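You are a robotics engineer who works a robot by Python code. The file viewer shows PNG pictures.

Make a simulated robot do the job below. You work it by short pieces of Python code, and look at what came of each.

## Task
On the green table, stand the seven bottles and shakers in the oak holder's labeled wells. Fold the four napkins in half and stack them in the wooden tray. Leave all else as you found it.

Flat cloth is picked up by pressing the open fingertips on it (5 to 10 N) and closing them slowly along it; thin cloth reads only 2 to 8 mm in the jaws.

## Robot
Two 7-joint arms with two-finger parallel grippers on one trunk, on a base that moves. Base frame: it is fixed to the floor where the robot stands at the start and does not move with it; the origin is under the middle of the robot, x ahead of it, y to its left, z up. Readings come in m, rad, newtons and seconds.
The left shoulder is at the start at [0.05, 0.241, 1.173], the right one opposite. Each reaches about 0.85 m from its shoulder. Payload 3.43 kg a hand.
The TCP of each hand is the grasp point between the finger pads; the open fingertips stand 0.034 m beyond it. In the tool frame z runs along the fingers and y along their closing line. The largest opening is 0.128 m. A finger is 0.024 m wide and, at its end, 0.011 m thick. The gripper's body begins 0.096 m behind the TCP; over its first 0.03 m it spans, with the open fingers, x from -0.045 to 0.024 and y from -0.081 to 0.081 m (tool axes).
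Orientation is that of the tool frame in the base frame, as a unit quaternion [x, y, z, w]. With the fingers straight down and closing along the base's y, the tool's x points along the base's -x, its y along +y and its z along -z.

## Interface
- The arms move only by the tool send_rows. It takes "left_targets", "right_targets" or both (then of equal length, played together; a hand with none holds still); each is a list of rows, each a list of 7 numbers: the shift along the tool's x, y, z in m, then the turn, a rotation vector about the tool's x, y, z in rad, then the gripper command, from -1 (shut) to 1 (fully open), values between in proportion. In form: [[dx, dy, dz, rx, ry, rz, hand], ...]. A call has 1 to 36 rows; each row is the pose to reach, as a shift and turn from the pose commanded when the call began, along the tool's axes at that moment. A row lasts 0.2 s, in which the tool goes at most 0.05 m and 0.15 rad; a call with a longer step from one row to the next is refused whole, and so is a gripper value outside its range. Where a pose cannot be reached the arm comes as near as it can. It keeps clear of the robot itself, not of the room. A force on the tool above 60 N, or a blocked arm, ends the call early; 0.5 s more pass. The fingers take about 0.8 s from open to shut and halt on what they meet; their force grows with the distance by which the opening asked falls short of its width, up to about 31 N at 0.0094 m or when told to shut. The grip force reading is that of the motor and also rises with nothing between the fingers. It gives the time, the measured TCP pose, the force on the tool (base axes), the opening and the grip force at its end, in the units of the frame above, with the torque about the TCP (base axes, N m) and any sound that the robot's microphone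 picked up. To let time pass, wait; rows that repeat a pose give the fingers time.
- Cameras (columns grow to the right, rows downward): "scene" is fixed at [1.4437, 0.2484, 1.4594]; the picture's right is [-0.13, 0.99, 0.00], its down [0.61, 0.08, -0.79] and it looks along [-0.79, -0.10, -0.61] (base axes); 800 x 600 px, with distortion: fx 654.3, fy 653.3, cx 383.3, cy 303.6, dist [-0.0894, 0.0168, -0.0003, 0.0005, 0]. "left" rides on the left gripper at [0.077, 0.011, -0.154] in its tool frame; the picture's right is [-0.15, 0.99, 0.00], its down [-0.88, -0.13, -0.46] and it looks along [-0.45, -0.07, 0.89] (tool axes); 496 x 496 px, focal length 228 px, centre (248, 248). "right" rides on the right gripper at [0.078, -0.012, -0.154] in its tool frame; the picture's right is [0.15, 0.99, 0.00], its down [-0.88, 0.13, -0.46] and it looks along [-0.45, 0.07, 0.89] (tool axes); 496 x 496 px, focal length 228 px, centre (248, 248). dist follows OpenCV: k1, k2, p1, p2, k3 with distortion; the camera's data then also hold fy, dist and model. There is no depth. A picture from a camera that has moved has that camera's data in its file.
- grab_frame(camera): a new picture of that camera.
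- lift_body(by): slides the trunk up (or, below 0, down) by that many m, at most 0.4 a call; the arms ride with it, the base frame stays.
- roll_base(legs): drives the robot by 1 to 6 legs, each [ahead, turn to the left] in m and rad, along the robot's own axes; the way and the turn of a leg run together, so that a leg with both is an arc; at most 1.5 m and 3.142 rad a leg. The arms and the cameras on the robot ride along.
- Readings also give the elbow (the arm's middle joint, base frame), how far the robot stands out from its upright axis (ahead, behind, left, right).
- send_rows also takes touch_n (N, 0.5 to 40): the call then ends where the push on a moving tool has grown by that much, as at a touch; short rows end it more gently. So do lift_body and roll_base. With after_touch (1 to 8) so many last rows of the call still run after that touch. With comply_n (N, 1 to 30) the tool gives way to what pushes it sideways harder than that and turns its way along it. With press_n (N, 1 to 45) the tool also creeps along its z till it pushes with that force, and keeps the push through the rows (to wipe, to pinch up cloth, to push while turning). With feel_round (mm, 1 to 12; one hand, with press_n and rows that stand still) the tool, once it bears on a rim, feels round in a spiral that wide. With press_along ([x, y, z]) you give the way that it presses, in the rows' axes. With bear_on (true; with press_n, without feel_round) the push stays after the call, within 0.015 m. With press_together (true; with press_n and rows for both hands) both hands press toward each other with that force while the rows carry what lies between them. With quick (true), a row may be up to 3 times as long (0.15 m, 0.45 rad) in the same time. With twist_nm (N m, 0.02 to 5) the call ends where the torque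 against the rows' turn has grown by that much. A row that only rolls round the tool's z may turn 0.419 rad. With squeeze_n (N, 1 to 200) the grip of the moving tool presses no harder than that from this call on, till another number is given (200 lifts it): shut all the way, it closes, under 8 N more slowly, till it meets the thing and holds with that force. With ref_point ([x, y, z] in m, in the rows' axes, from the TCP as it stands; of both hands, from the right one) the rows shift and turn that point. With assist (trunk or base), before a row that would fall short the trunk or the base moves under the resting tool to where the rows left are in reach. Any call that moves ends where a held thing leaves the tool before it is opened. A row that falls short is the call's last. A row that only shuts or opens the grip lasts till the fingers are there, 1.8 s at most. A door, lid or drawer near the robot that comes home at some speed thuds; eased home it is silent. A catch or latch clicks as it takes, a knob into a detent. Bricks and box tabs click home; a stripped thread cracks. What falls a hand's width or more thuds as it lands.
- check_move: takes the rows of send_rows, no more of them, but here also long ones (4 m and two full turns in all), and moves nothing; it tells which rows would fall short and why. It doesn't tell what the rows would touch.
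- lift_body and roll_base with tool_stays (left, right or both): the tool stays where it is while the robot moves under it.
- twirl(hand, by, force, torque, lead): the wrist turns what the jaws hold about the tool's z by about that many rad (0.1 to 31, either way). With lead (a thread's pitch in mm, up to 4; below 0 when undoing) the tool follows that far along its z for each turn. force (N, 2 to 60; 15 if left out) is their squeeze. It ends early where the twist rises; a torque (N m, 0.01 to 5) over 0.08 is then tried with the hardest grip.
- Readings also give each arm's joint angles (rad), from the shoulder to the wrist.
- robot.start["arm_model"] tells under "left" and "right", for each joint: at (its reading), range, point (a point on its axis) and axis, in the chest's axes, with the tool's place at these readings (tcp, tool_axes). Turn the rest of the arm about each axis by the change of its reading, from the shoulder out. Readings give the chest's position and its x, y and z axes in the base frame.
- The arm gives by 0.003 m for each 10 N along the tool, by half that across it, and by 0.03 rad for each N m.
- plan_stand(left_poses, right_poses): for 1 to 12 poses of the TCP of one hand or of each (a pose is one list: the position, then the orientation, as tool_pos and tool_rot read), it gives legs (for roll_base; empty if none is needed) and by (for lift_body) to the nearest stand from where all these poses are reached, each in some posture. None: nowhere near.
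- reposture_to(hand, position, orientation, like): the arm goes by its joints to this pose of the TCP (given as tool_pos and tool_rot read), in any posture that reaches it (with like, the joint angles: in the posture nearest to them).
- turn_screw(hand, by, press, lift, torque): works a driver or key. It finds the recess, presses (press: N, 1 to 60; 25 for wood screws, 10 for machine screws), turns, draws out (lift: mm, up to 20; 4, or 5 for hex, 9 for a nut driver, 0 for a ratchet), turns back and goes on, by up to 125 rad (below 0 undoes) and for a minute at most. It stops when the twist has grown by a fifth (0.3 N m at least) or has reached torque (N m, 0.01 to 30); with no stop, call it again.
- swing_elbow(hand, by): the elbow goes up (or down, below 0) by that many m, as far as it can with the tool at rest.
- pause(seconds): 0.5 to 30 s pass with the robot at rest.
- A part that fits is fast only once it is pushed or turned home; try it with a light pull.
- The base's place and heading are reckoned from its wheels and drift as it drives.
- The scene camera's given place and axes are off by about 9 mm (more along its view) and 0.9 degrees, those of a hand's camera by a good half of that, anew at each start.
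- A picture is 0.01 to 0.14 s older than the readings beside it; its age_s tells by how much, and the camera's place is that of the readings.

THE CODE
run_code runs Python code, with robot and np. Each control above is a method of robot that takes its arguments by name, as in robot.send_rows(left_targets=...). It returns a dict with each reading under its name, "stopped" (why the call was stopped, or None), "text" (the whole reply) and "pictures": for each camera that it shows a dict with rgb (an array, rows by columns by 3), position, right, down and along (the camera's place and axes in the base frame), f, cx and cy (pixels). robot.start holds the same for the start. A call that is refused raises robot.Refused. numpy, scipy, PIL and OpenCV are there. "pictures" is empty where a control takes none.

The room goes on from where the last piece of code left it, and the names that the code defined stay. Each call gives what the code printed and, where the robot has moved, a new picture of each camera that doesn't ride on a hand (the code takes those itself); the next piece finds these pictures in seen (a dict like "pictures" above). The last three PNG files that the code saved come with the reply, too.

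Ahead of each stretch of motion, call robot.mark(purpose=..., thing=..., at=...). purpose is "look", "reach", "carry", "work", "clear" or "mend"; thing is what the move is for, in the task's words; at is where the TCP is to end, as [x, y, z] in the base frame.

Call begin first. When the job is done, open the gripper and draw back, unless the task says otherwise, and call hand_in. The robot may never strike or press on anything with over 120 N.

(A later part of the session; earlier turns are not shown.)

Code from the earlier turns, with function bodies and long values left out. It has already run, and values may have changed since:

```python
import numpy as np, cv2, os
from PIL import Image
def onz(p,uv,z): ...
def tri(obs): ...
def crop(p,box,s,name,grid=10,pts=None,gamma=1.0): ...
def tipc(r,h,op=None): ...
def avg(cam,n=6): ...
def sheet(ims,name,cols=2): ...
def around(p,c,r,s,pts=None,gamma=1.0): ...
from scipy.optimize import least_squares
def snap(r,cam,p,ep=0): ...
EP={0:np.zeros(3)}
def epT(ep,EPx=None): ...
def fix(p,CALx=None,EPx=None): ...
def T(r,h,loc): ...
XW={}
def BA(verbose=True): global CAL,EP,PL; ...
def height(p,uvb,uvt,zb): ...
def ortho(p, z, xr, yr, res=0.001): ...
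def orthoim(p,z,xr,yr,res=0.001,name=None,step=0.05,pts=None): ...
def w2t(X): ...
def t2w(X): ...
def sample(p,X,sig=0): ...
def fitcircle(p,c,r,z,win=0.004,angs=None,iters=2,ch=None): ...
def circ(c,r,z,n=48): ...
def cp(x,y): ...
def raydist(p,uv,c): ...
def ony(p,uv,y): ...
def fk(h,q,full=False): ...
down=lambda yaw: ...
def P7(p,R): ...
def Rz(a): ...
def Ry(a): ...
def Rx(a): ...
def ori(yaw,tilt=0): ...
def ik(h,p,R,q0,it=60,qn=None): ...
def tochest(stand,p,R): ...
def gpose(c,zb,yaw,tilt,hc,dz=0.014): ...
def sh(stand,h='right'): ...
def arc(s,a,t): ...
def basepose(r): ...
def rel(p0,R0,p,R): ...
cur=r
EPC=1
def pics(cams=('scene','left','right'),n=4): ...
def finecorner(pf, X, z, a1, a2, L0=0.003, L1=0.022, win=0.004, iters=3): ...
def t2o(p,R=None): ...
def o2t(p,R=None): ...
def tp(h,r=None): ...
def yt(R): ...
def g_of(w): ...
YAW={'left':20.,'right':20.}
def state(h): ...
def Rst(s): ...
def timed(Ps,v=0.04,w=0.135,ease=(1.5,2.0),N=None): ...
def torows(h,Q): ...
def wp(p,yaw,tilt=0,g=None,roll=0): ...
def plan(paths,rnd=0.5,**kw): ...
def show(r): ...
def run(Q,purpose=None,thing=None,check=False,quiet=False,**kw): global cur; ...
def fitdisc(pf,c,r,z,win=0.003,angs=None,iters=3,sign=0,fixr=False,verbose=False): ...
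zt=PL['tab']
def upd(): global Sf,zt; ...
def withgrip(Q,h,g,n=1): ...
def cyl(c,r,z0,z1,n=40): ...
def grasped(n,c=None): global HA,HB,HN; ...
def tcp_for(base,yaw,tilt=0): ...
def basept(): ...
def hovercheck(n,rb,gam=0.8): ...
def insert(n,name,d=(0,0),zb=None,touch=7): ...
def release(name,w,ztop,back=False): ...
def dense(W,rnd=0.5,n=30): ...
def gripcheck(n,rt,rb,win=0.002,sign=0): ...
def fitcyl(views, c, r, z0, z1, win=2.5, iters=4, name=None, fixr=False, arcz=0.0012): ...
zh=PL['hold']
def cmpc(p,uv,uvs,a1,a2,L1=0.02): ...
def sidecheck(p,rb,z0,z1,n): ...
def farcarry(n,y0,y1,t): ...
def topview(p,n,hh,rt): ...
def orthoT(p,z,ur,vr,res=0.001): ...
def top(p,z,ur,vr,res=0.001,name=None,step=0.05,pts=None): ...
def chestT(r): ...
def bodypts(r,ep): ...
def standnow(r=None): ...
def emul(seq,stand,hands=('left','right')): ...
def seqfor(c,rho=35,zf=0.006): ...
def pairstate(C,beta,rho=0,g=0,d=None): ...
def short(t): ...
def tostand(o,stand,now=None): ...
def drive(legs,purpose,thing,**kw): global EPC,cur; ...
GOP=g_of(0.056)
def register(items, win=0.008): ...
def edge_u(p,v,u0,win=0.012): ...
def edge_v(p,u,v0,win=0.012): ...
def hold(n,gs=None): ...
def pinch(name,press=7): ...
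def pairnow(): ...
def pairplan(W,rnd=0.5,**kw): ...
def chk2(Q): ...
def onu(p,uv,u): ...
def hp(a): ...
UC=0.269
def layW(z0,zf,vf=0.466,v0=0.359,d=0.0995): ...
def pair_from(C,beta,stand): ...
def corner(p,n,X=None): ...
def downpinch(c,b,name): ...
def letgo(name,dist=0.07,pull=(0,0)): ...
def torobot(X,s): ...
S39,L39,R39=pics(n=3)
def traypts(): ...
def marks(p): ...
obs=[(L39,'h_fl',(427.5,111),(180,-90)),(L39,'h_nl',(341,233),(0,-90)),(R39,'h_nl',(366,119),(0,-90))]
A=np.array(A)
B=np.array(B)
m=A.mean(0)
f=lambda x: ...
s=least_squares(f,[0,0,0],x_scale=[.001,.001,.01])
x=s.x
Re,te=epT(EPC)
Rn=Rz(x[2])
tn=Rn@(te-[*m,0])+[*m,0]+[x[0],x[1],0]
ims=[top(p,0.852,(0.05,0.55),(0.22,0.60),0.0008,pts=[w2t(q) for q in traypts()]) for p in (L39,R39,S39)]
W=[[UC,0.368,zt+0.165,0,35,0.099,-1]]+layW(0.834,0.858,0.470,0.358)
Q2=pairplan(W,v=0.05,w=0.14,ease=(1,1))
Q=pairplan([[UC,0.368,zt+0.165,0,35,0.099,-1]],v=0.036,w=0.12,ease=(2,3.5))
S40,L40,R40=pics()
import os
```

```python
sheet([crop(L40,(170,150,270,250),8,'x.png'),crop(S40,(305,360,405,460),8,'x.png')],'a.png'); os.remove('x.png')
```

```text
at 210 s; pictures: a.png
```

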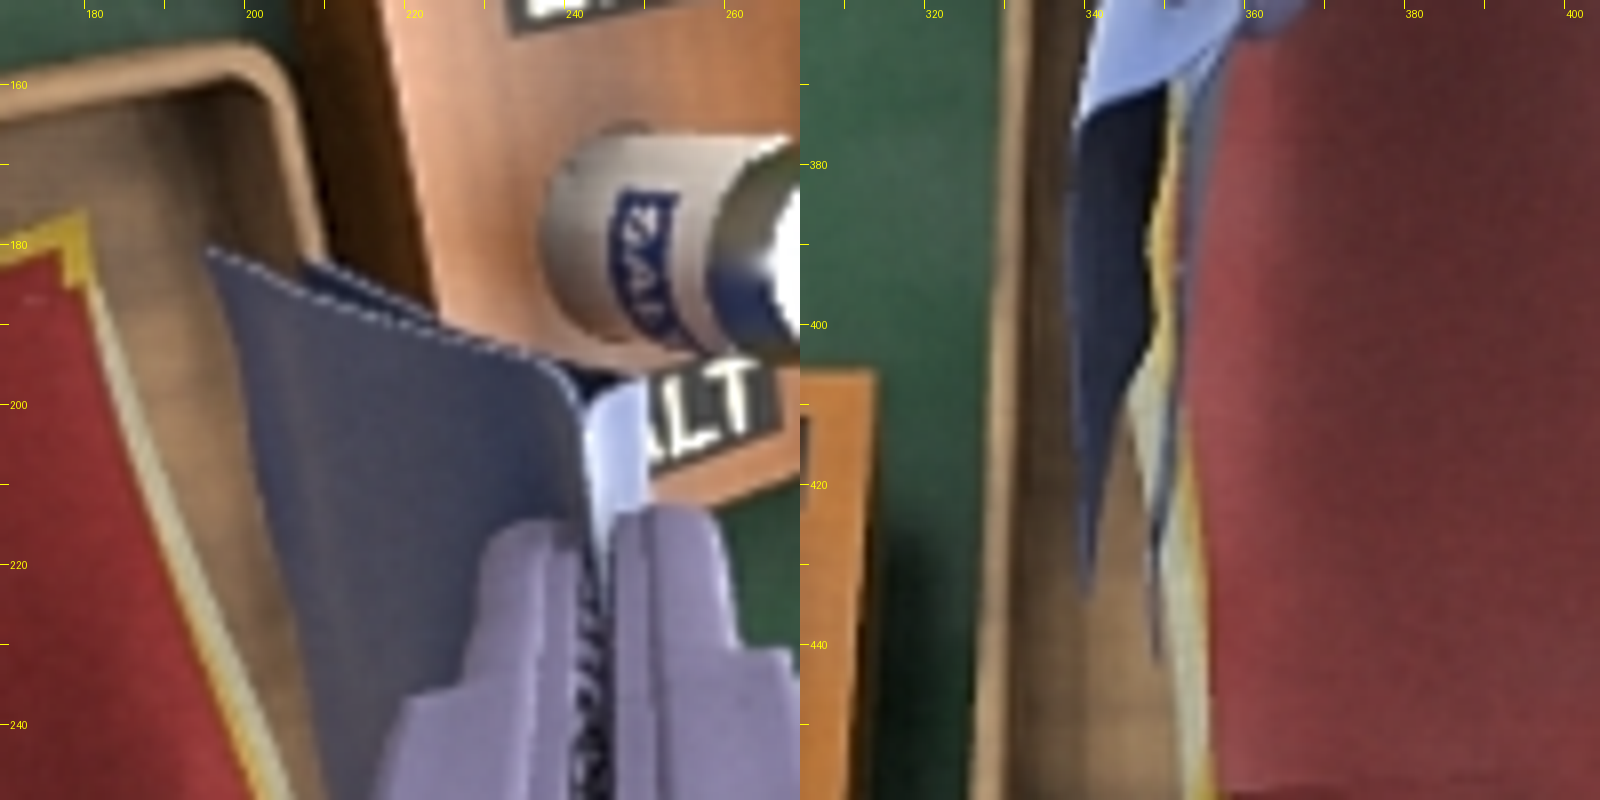

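```python
for a,b in [((349,443),(195,180.5)),((340.5,435),(204,180))]:
    X,e=tri([(fix(S40),a),(fix(L40),b)]);print(w2t(X).round(4),e)
for z in (0.86,0.866,0.872): print([w2t(onz(fix(R40),uv,z)).round(3) for uv in [(197,207),(201,120),(203,0)]])
# check release reach
def relseq(F,dist=0.07):
    o=pairstate(F[:3],F[3],F[4],F[6],F[5]);out=[o]
    for t in (0.02,0.04,0.055,dist):
        out.append({h:np.r_[s[:3]-Rst(s)[:,2]*t,s[3:]] for h,s in o.items()})
    return out
seq=[pairstate(w[:3],w[3],w[4],w[6],w[5]) for w in layW(0.834,0.858,0.470,0.358)]
seq+=relseq(layW(0.834,0.858,0.470,0.358)[-1])
print(emul(seq,standnow()))
```

```text
[0.399  0.3597 0.8694] [array([-0.6, -0.4]), array([-0.7, -0.2])]
[0.3981 0.3514 0.8813] [array([0.6, 0.4]), array([0.7, 0.2])]
[array([0.144, 0.355, 0.86 ]), array([0.245, 0.355, 0.86 ]), array([0.341, 0.358, 0.86 ])]
[array([0.146, 0.358, 0.866]), array([0.245, 0.357, 0.866]), array([0.339, 0.36 , 0.866])]
[array([0.148, 0.361, 0.872]), array([0.245, 0.36 , 0.872]), array([0.337, 0.363, 0.872])]
right hand would fall short: row 9 (row 9: the arm would meet the robot's body; short by 0.015 m and 0.0 rad; the last pose is in reach with the trunk moved by -0.05 m; with assist the robot looks for a place from which the rows are in reach)
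at 210 s; pictures: scene
```

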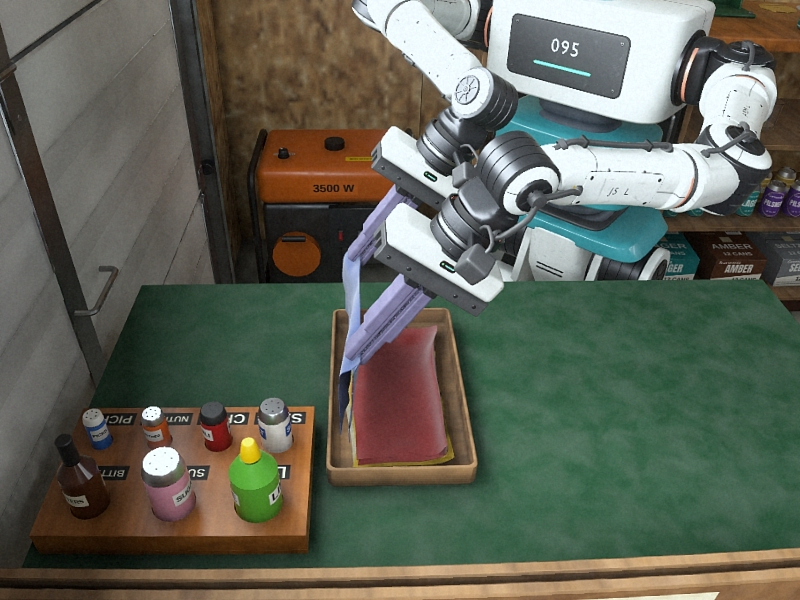

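```python
Q=pairplan(layW(0.834,0.858,0.470,0.361),v=0.015,ease=(2,3))
if chk2(Q):
    r=run(Q,'carry','blue napkin')
    S41,L41,R41=pics()
    print(pairnow().round(4))
    crop(S41,(300,270,520,500),4,'a.png')
    sheet([crop(L41,(0,0,496,496),1.5,'x.png'),crop(R41,(0,0,496,496),1.5,'x.png')],'b.png');os.remove('x.png')
```

```text
15 rows: every row is in reach
t=213.0 stopped=None
 left: p=[0.3689 0.49   0.8853] ytr=[-1.803e+02 -1.000e-01  3.500e+01] F=[-0.1, -2.7, 1.9] M=[0.6, 0.39, 0.08] open=0.0022 gf=30.8 elbow=[0.27 0.91 1.09] q=[ 1.21  0.67 -1.25  1.27  1.47 -0.98 -1.91]
 right: p=[0.1699 0.4887 0.8853] ytr=[-1.799e+02  1.000e-01  3.490e+01] F=[1.2, 0.0, 1.0] M=[-0.05, -0.15, 0.2] open=0.0022 gf=27.2 elbow=[-0.06  0.47  1.19] q=[ 1.66 -0.3  -2.01  1.16 -1.77  1.58  0.74]
 # left joints allow a turn about the tool's z of: [1.047, -4.887]
 # right joints allow a turn about the tool's z of: [2.269, -0.349]
 # stops so far: 1 chest z 1.1708
[ 0.2693  0.4699  0.8574  0.3604 34.9613  0.0994 -1.    ]
at 213 s; pictures: scene, a.png, b.png
```

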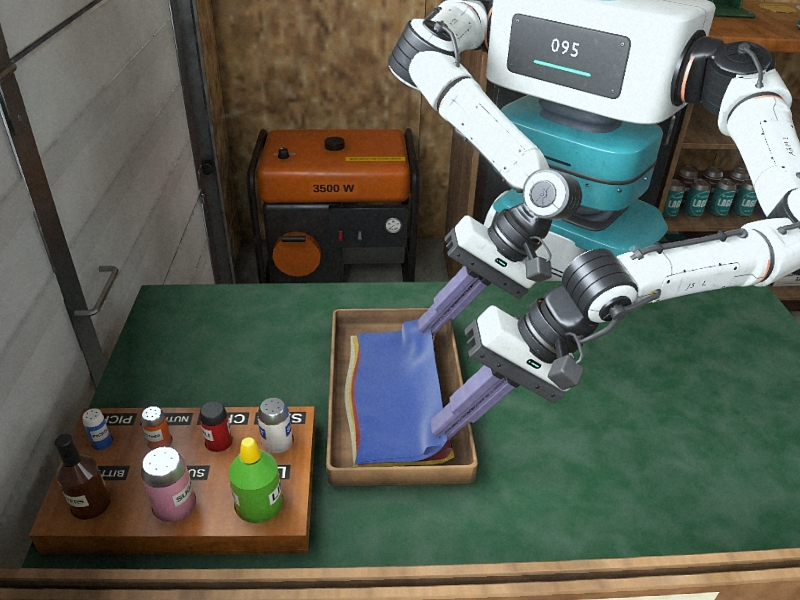

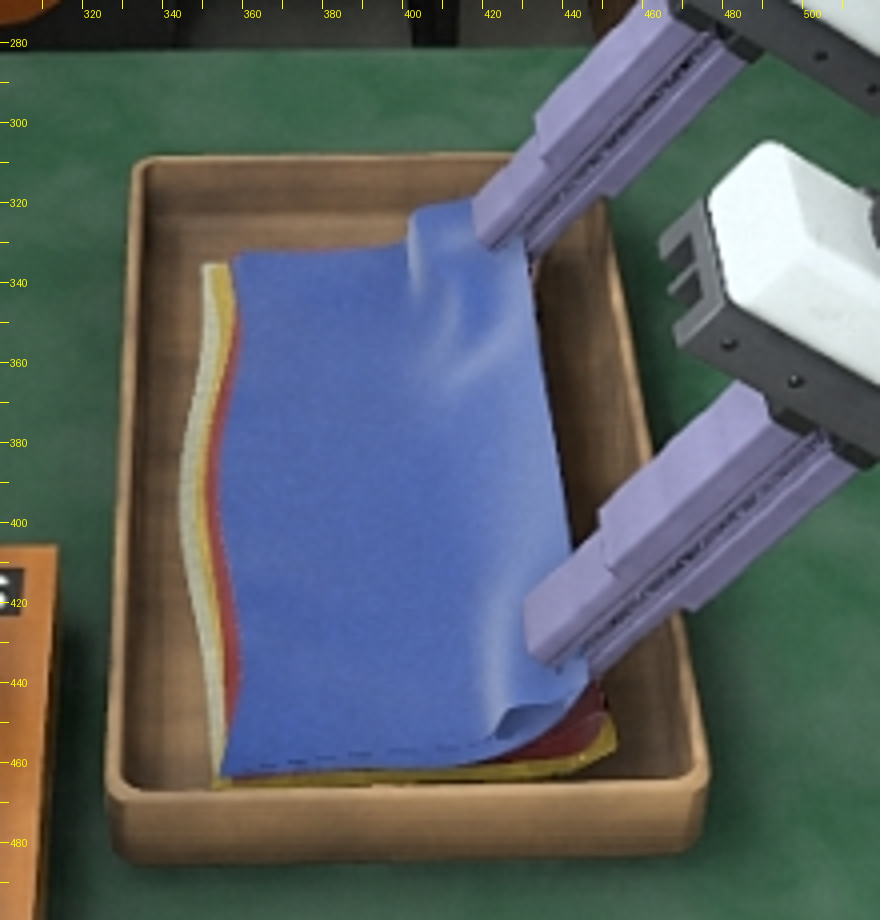

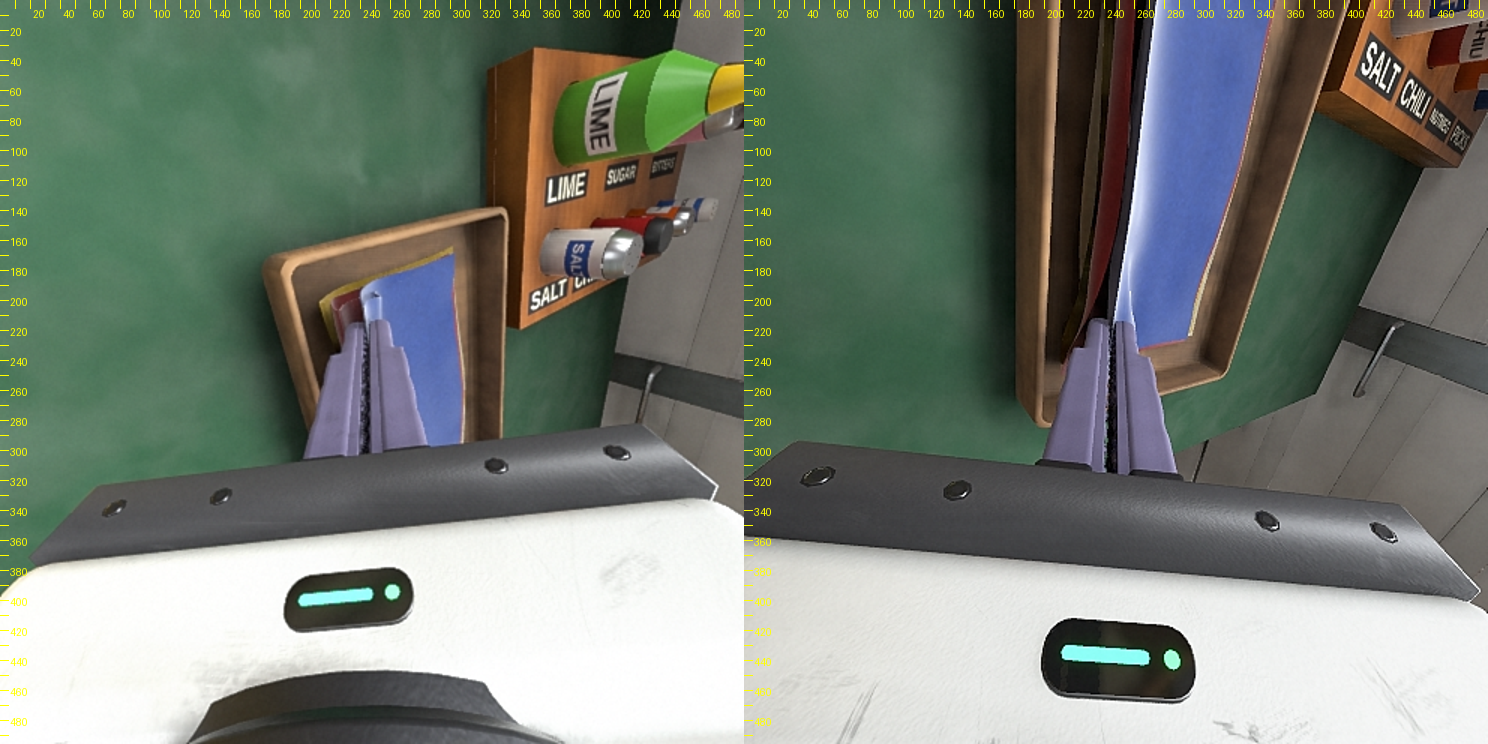

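```python
print(GOP)
def letgo2(pull,Fend):
    g=g_of(0.014);Q={};Ps=[];pre={}
    e=pairstate(Fend[:3],Fend[3],Fend[4],Fend[6],Fend[5])
    for h,dv in zip(('left','right'),pull):
        s=state(h);z=Rst(s)[:,2];rows=[np.r_[s[:3]+[0,dv*k,0],s[3:],-1] for k in(0.5,1)];s[1]+=dv
        rows.append(np.r_[s,g])
        for t in (0.004,0.012,0.024): rows.append(np.r_[s[:3]-z*t,s[3:],g])
        pre[h]=rows
        W=[rows[-1],np.r_[s[:3]-z*0.05+[0,-0.004,0.008],s[3:],g],e[h]]
        Ps.append(np.array(dense(W,0.5,20)))
    T=timed(Ps,v=0.03,w=0.1,ease=(0.8,2.5))
    return {h:np.vstack([pre[h],t]) for h,t in zip(('left','right'),T)}
Q=letgo2((0.003,0.006),[0.225,0.515,1.03,18,8,0.115,1.0])
chk2(Q)
np.set_printoptions(suppress=True)
for h in Q: print(Q[h].round(3))
```

```text
-0.125
15 rows: every row is in reach
[[   0.369    0.492    0.885 -180.307   -0.064   35.02    -1.   ]
 [   0.369    0.493    0.885 -180.307   -0.064   35.02    -1.   ]
 [   0.369    0.493    0.885 -180.307   -0.064   35.02    -0.781]
 [   0.369    0.495    0.889 -180.307   -0.064   35.02    -0.781]
 [   0.369    0.5      0.895 -180.307   -0.064   35.02    -0.781]
 [   0.369    0.507    0.905 -180.307   -0.064   35.02    -0.781]
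 [   0.369    0.513    0.92  -180.295   -0.064   35.002   -0.78 ]
 [   0.365    0.521    0.945 -178.195   -0.057   31.904   -0.576]
 [   0.359    0.527    0.968 -175.367   -0.047   27.728   -0.301]
 [   0.354    0.534    0.989 -172.538   -0.037   23.553   -0.025]
 [   0.348    0.539    1.009 -169.709   -0.027   19.378    0.25 ]
 [   0.343    0.545    1.029 -166.88    -0.017   15.202    0.525]
 [   0.337    0.551    1.048 -164.207   -0.008   11.257    0.785]
 [   0.334    0.554    1.06  -162.537   -0.002    8.793    0.948]
 [   0.333    0.555    1.064 -162.       0.       8.       1.   ]]
[[   0.17     0.492    0.885 -179.912    0.076   34.903   -1.   ]
 [   0.17     0.495    0.885 -179.912    0.076   34.903   -1.   ]
 [   0.17     0.495    0.885 -179.912    0.076   34.903   -0.781]
 [   0.17     0.497    0.889 -179.912    0.076   34.903   -0.781]
 [   0.17     0.502    0.895 -179.912    0.076   34.903   -0.781]
 [   0.17     0.508    0.905 -179.912    0.076   34.903   -0.781]
 [   0.17     0.514    0.92  -179.9      0.076   34.885   -0.78 ]
 [   0.164    0.514    0.945 -177.846    0.067   31.8     -0.576]
 [   0.155    0.509    0.968 -175.078    0.055   27.643   -0.301]
 [   0.146    0.504    0.989 -172.31     0.043   23.486   -0.025]
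 [   0.138    0.499    1.009 -169.542    0.032   19.328    0.25 ]
 [   0.129    0.493    1.029 -166.775    0.02    15.171    0.525]
 [   0.121    0.488    1.048 -164.159    0.009   11.243    0.785]
 [   0.116    0.485    1.06  -162.526    0.002    8.79     0.948]
 [   0.114    0.484    1.064 -162.       0.       8.       1.   ]]
at 213 s; pictures: scene
```

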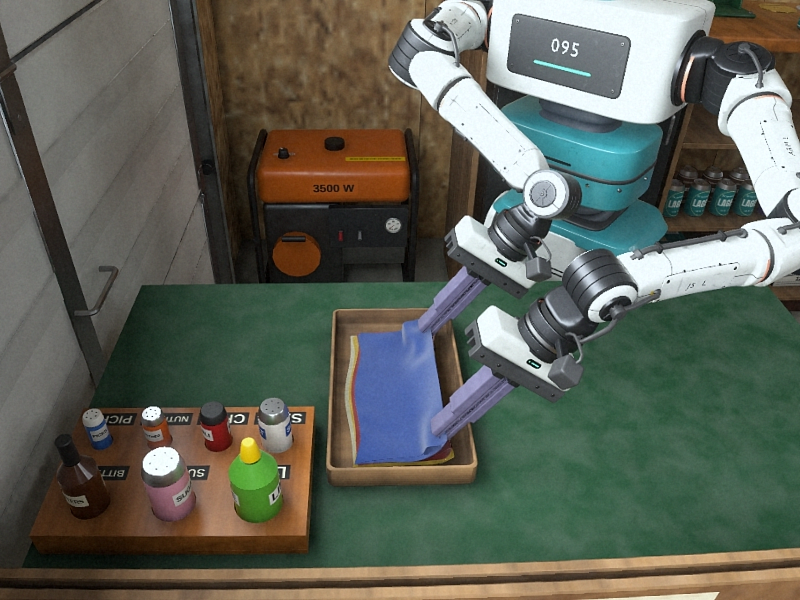

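```python
r=run(Q,'clear','blue napkin')
S42,L42,R42=pics()
crop(S42,(300,280,520,500),4,'a.png')
sheet([crop(L42,(0,0,496,496),1.8,'x.png'),crop(R42,(0,0,496,496),1.8,'x.png')],'b.png');os.remove('x.png')
sheet([top(p,0.838,(0.08,0.46),(0.30,0.55),0.0006) for p in (L42,R42,S42)],'c.png',3)
```

```text
t=217.1 stopped=None
 left: p=[0.3326 0.5552 1.0642] ytr=[-162.1   -0.1    8.1] F=[1.3, -0.8, -0.9] M=[0.21, 0.39, 0.06] open=0.128 gf=0.1 elbow=[0.27 0.87 1.2 ] q=[ 1.67  0.56 -1.31  1.28  1.53 -1.76 -1.37]
 right: p=[0.1137 0.4848 1.0642] ytr=[-162.2   -0.1    8.2] F=[1.7, 0.8, -0.2] M=[-0.17, 0.3, -0.23] open=0.128 gf=0.1 elbow=[-0.15  0.36  1.25] q=[ 1.8   0.15 -1.46  1.48 -1.49  1.77  0.28]
 # left joints allow a turn about the tool's z of: [1.571, -4.363]
 # right joints allow a turn about the tool's z of: [2.793, -3.142]
 # stops so far: 1 chest z 1.1712
at 217 s; pictures: scene, a.png, b.png, c.png
```

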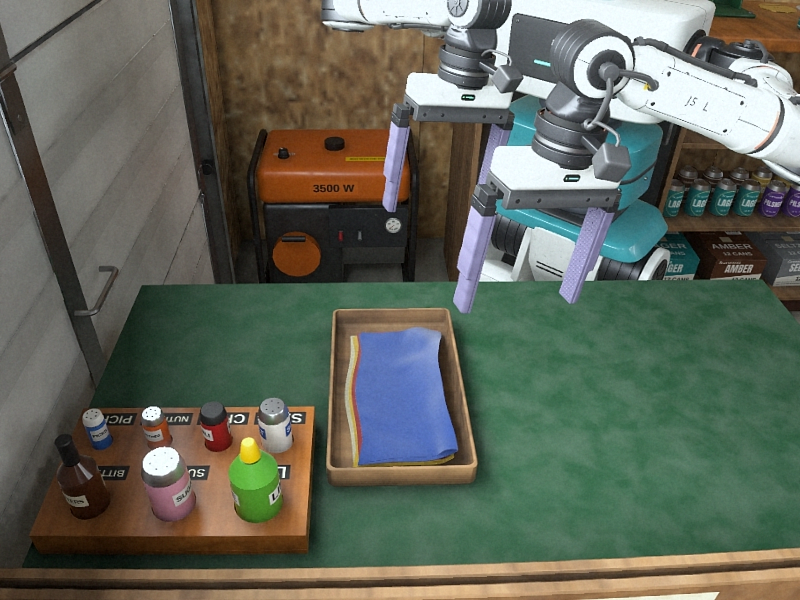

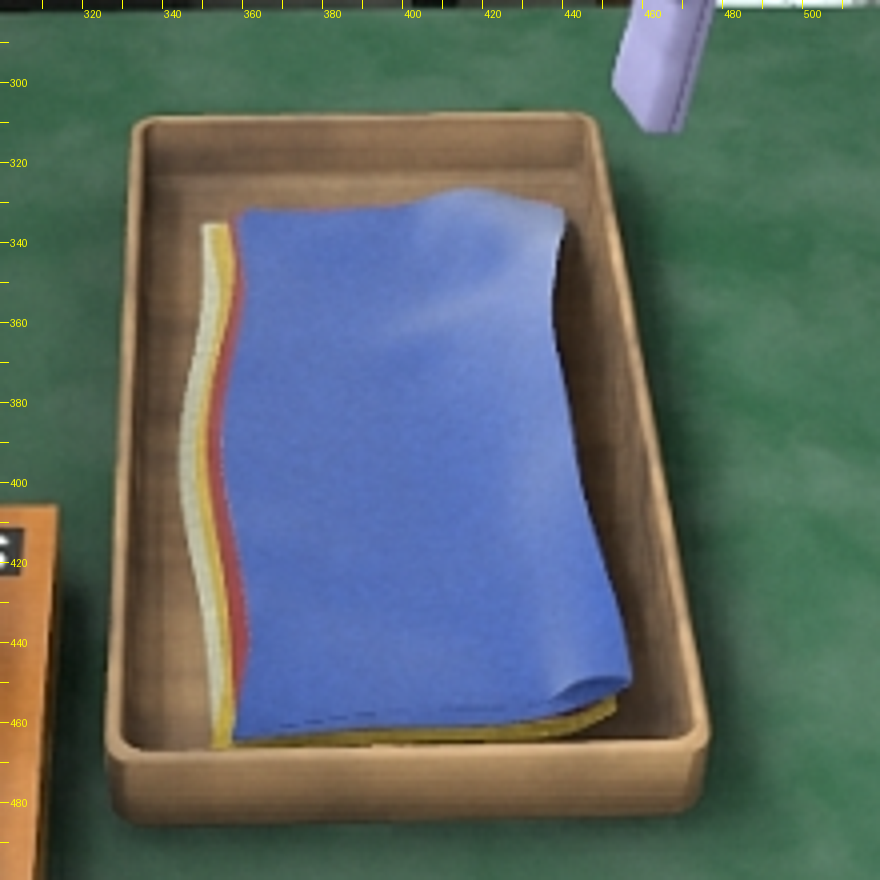

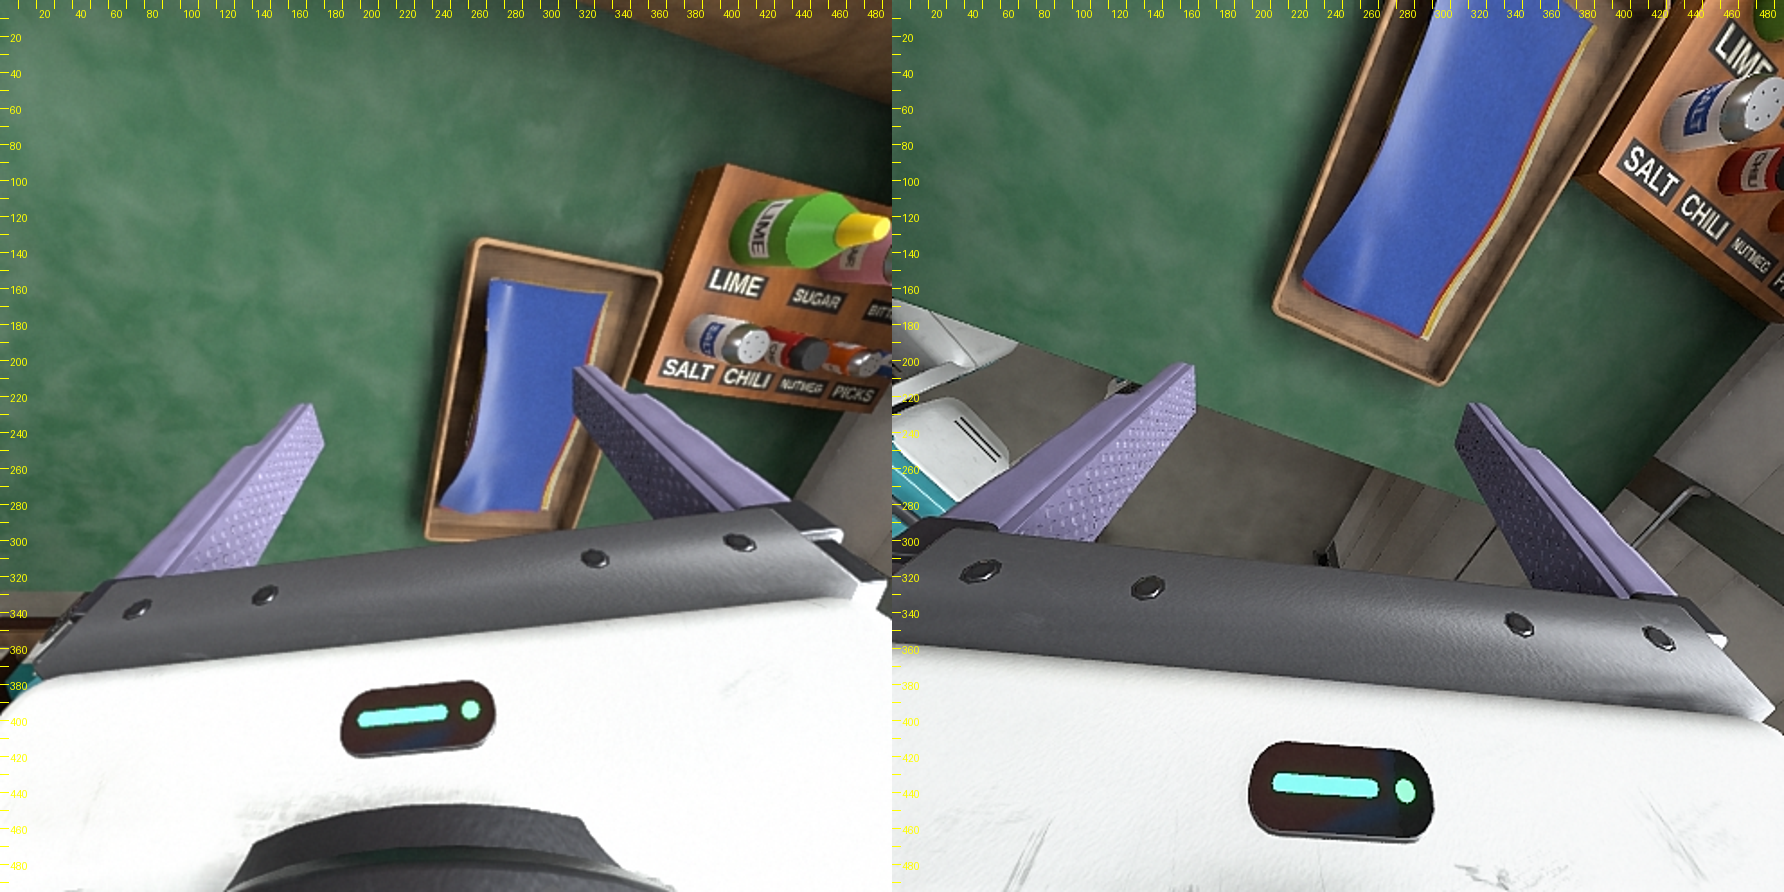

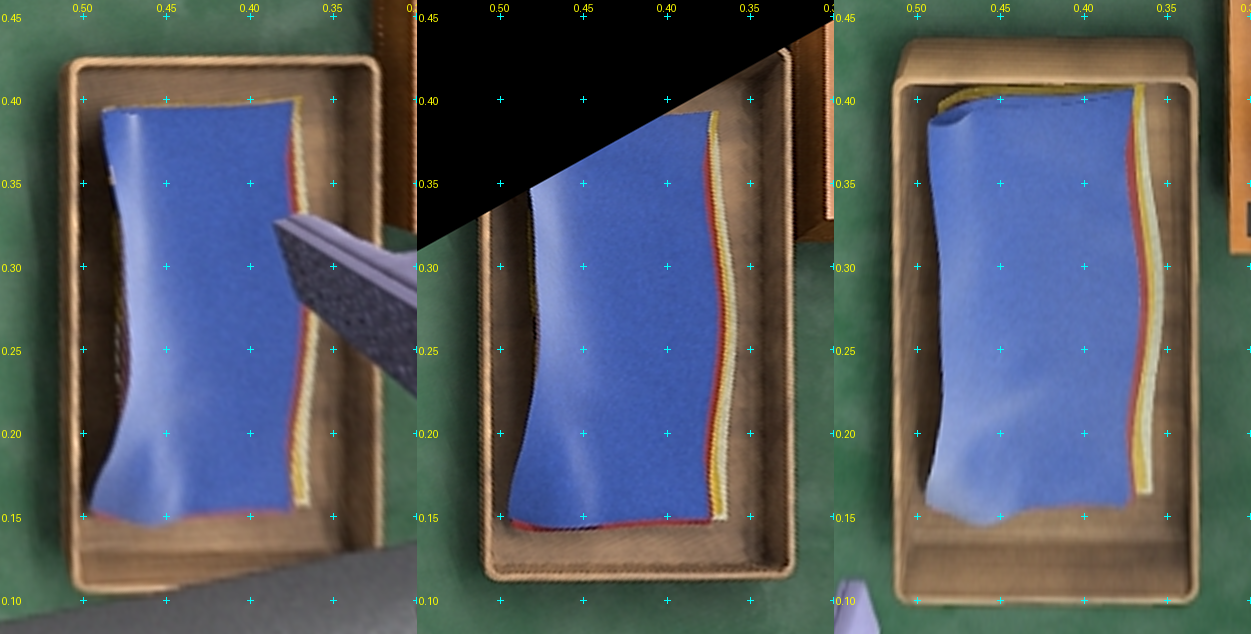

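```python
s0=robot.start['pictures']['scene']['rgb']
sheet([Image.fromarray(s0),Image.fromarray(S42['rgb'])],'a.png')
crop(S42,(10,380,340,570),4,'b.png')
sheet([crop(L42,(230,120,496,310),3.5,'x.png'),crop(R42,(200,0,496,220),3,'x.png')],'c.png');os.remove('x.png')
for a,b in [((457,449),(272,155))]:
    X,e=tri([(fix(S42),a),(fix(L42),b)]);print(w2t(X).round(4),e)
X,e=tri([(fix(S42),(440.5,331.5)),(fix(L42),(243.5,281.5)),(fix(R42),(228,154))]);print(w2t(X).round(4),e)
X,e=tri([(fix(S42),(359.5,332)),(fix(L42),(300,282.5)),(fix(R42),(293,186))]);print(w2t(X).round(4),e)
X,e=tri([(fix(S42),(357.5,464.5)),(fix(L42),(337,163)),(fix(R42),(389,16))]);print(w2t(X).round(4),e)
```

```text
[0.3938 0.4916 0.8478] [array([0.1, 0.1]), array([0.1, 0.1])]
[0.149  0.4952 0.8323] [array([-1.1, -0.6]), array([-0.1, -0.4]), array([-0.9, -0.5])]
[0.1514 0.3722 0.8326] [array([-0.8,  0.6]), array([-0.7,  1.1]), array([ 0.5, -1. ])]
[0.3984 0.3687 0.8273] [array([-1. ,  0.2]), array([-0.3,  0.8]), array([ 0. , -1.7])]
at 217 s; pictures: a.png, b.png, c.png
```

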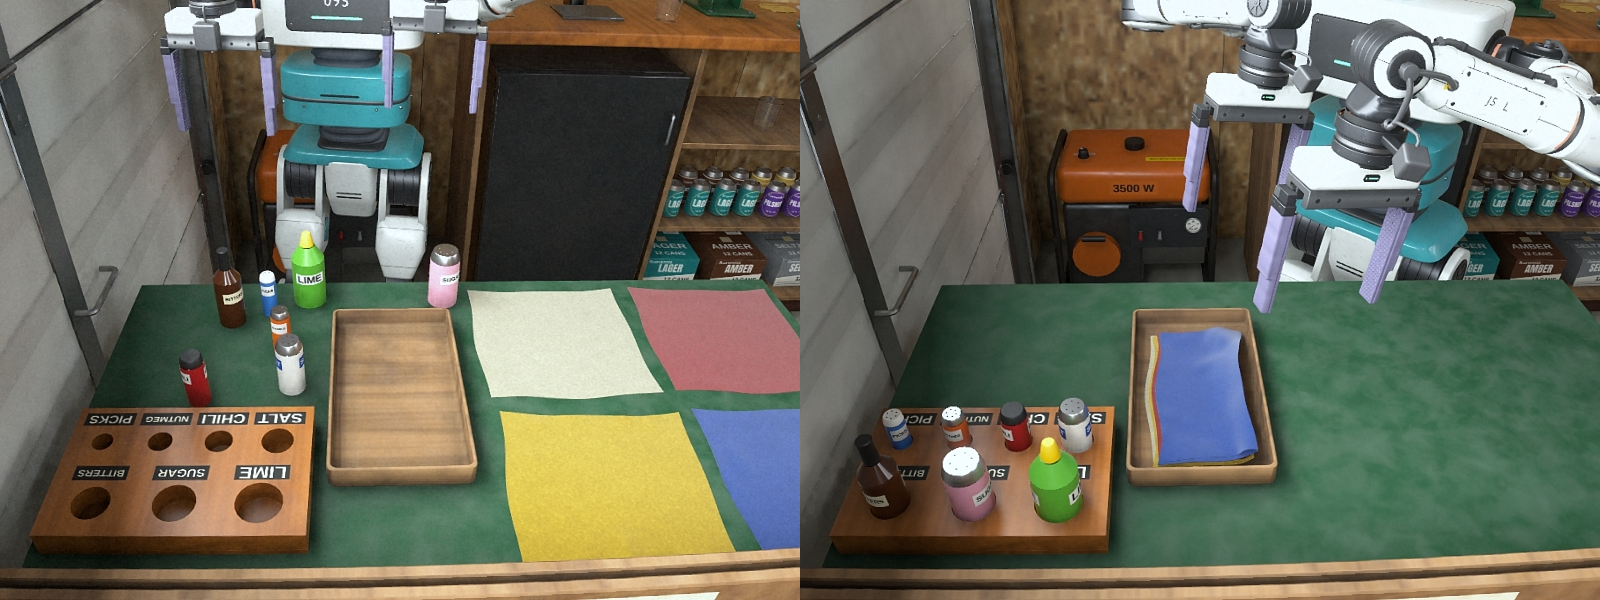

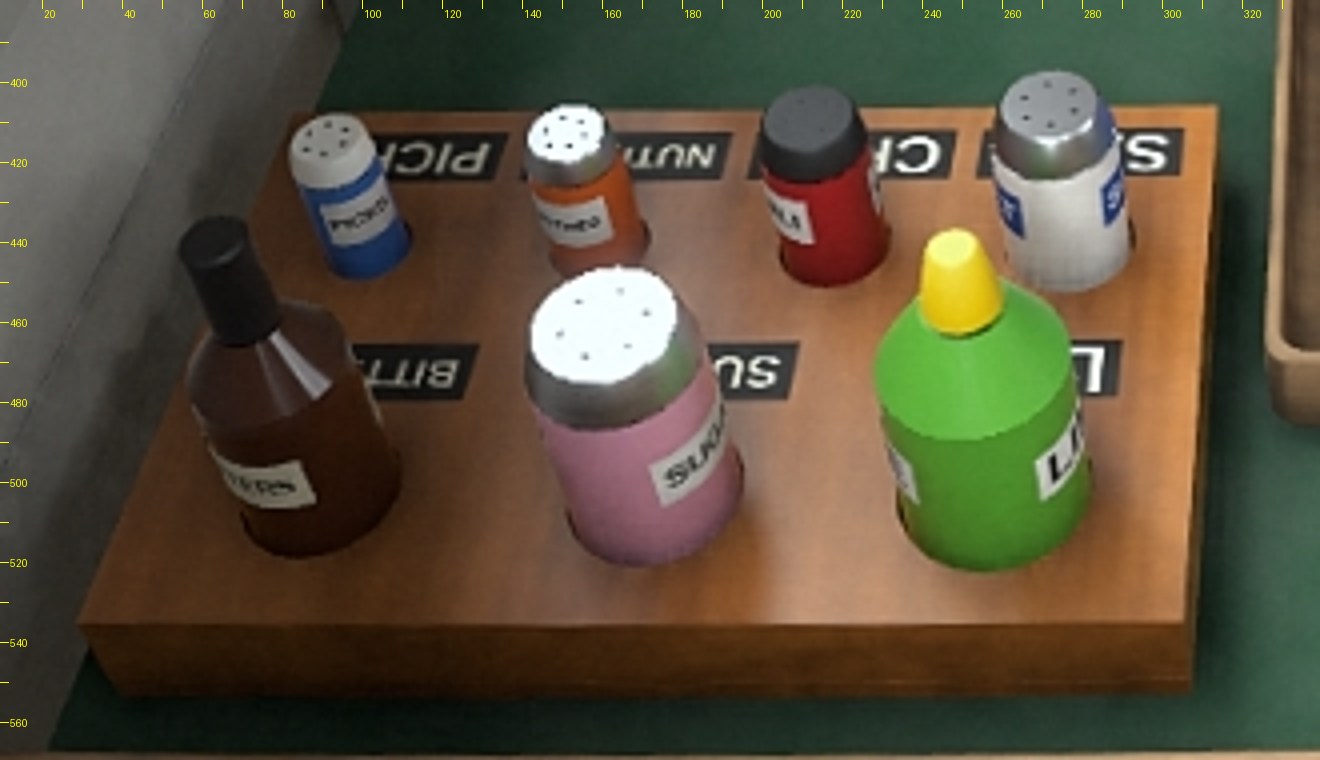

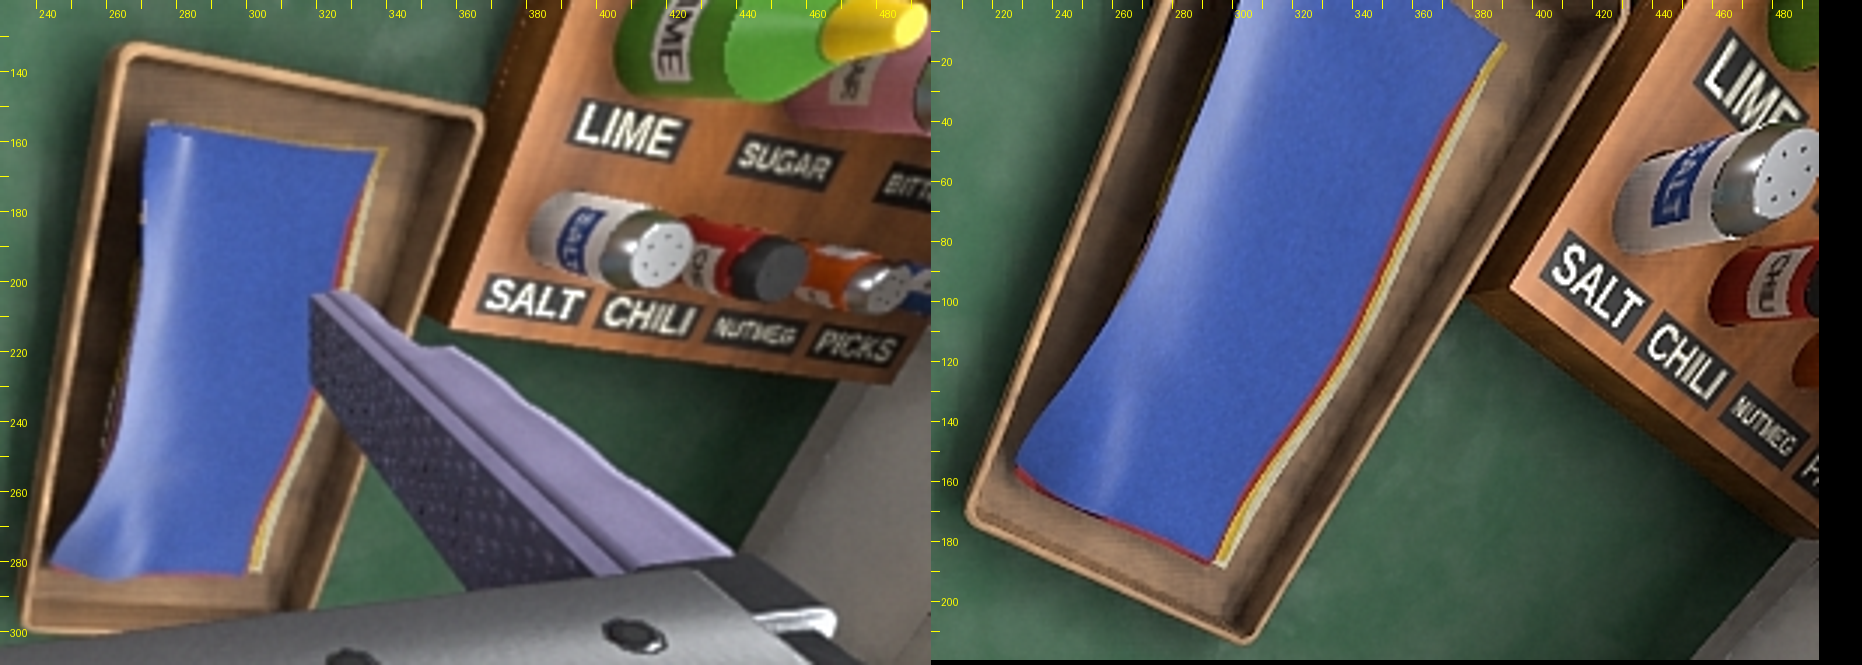

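Request:
hand_in()

```text
Handed in.
```

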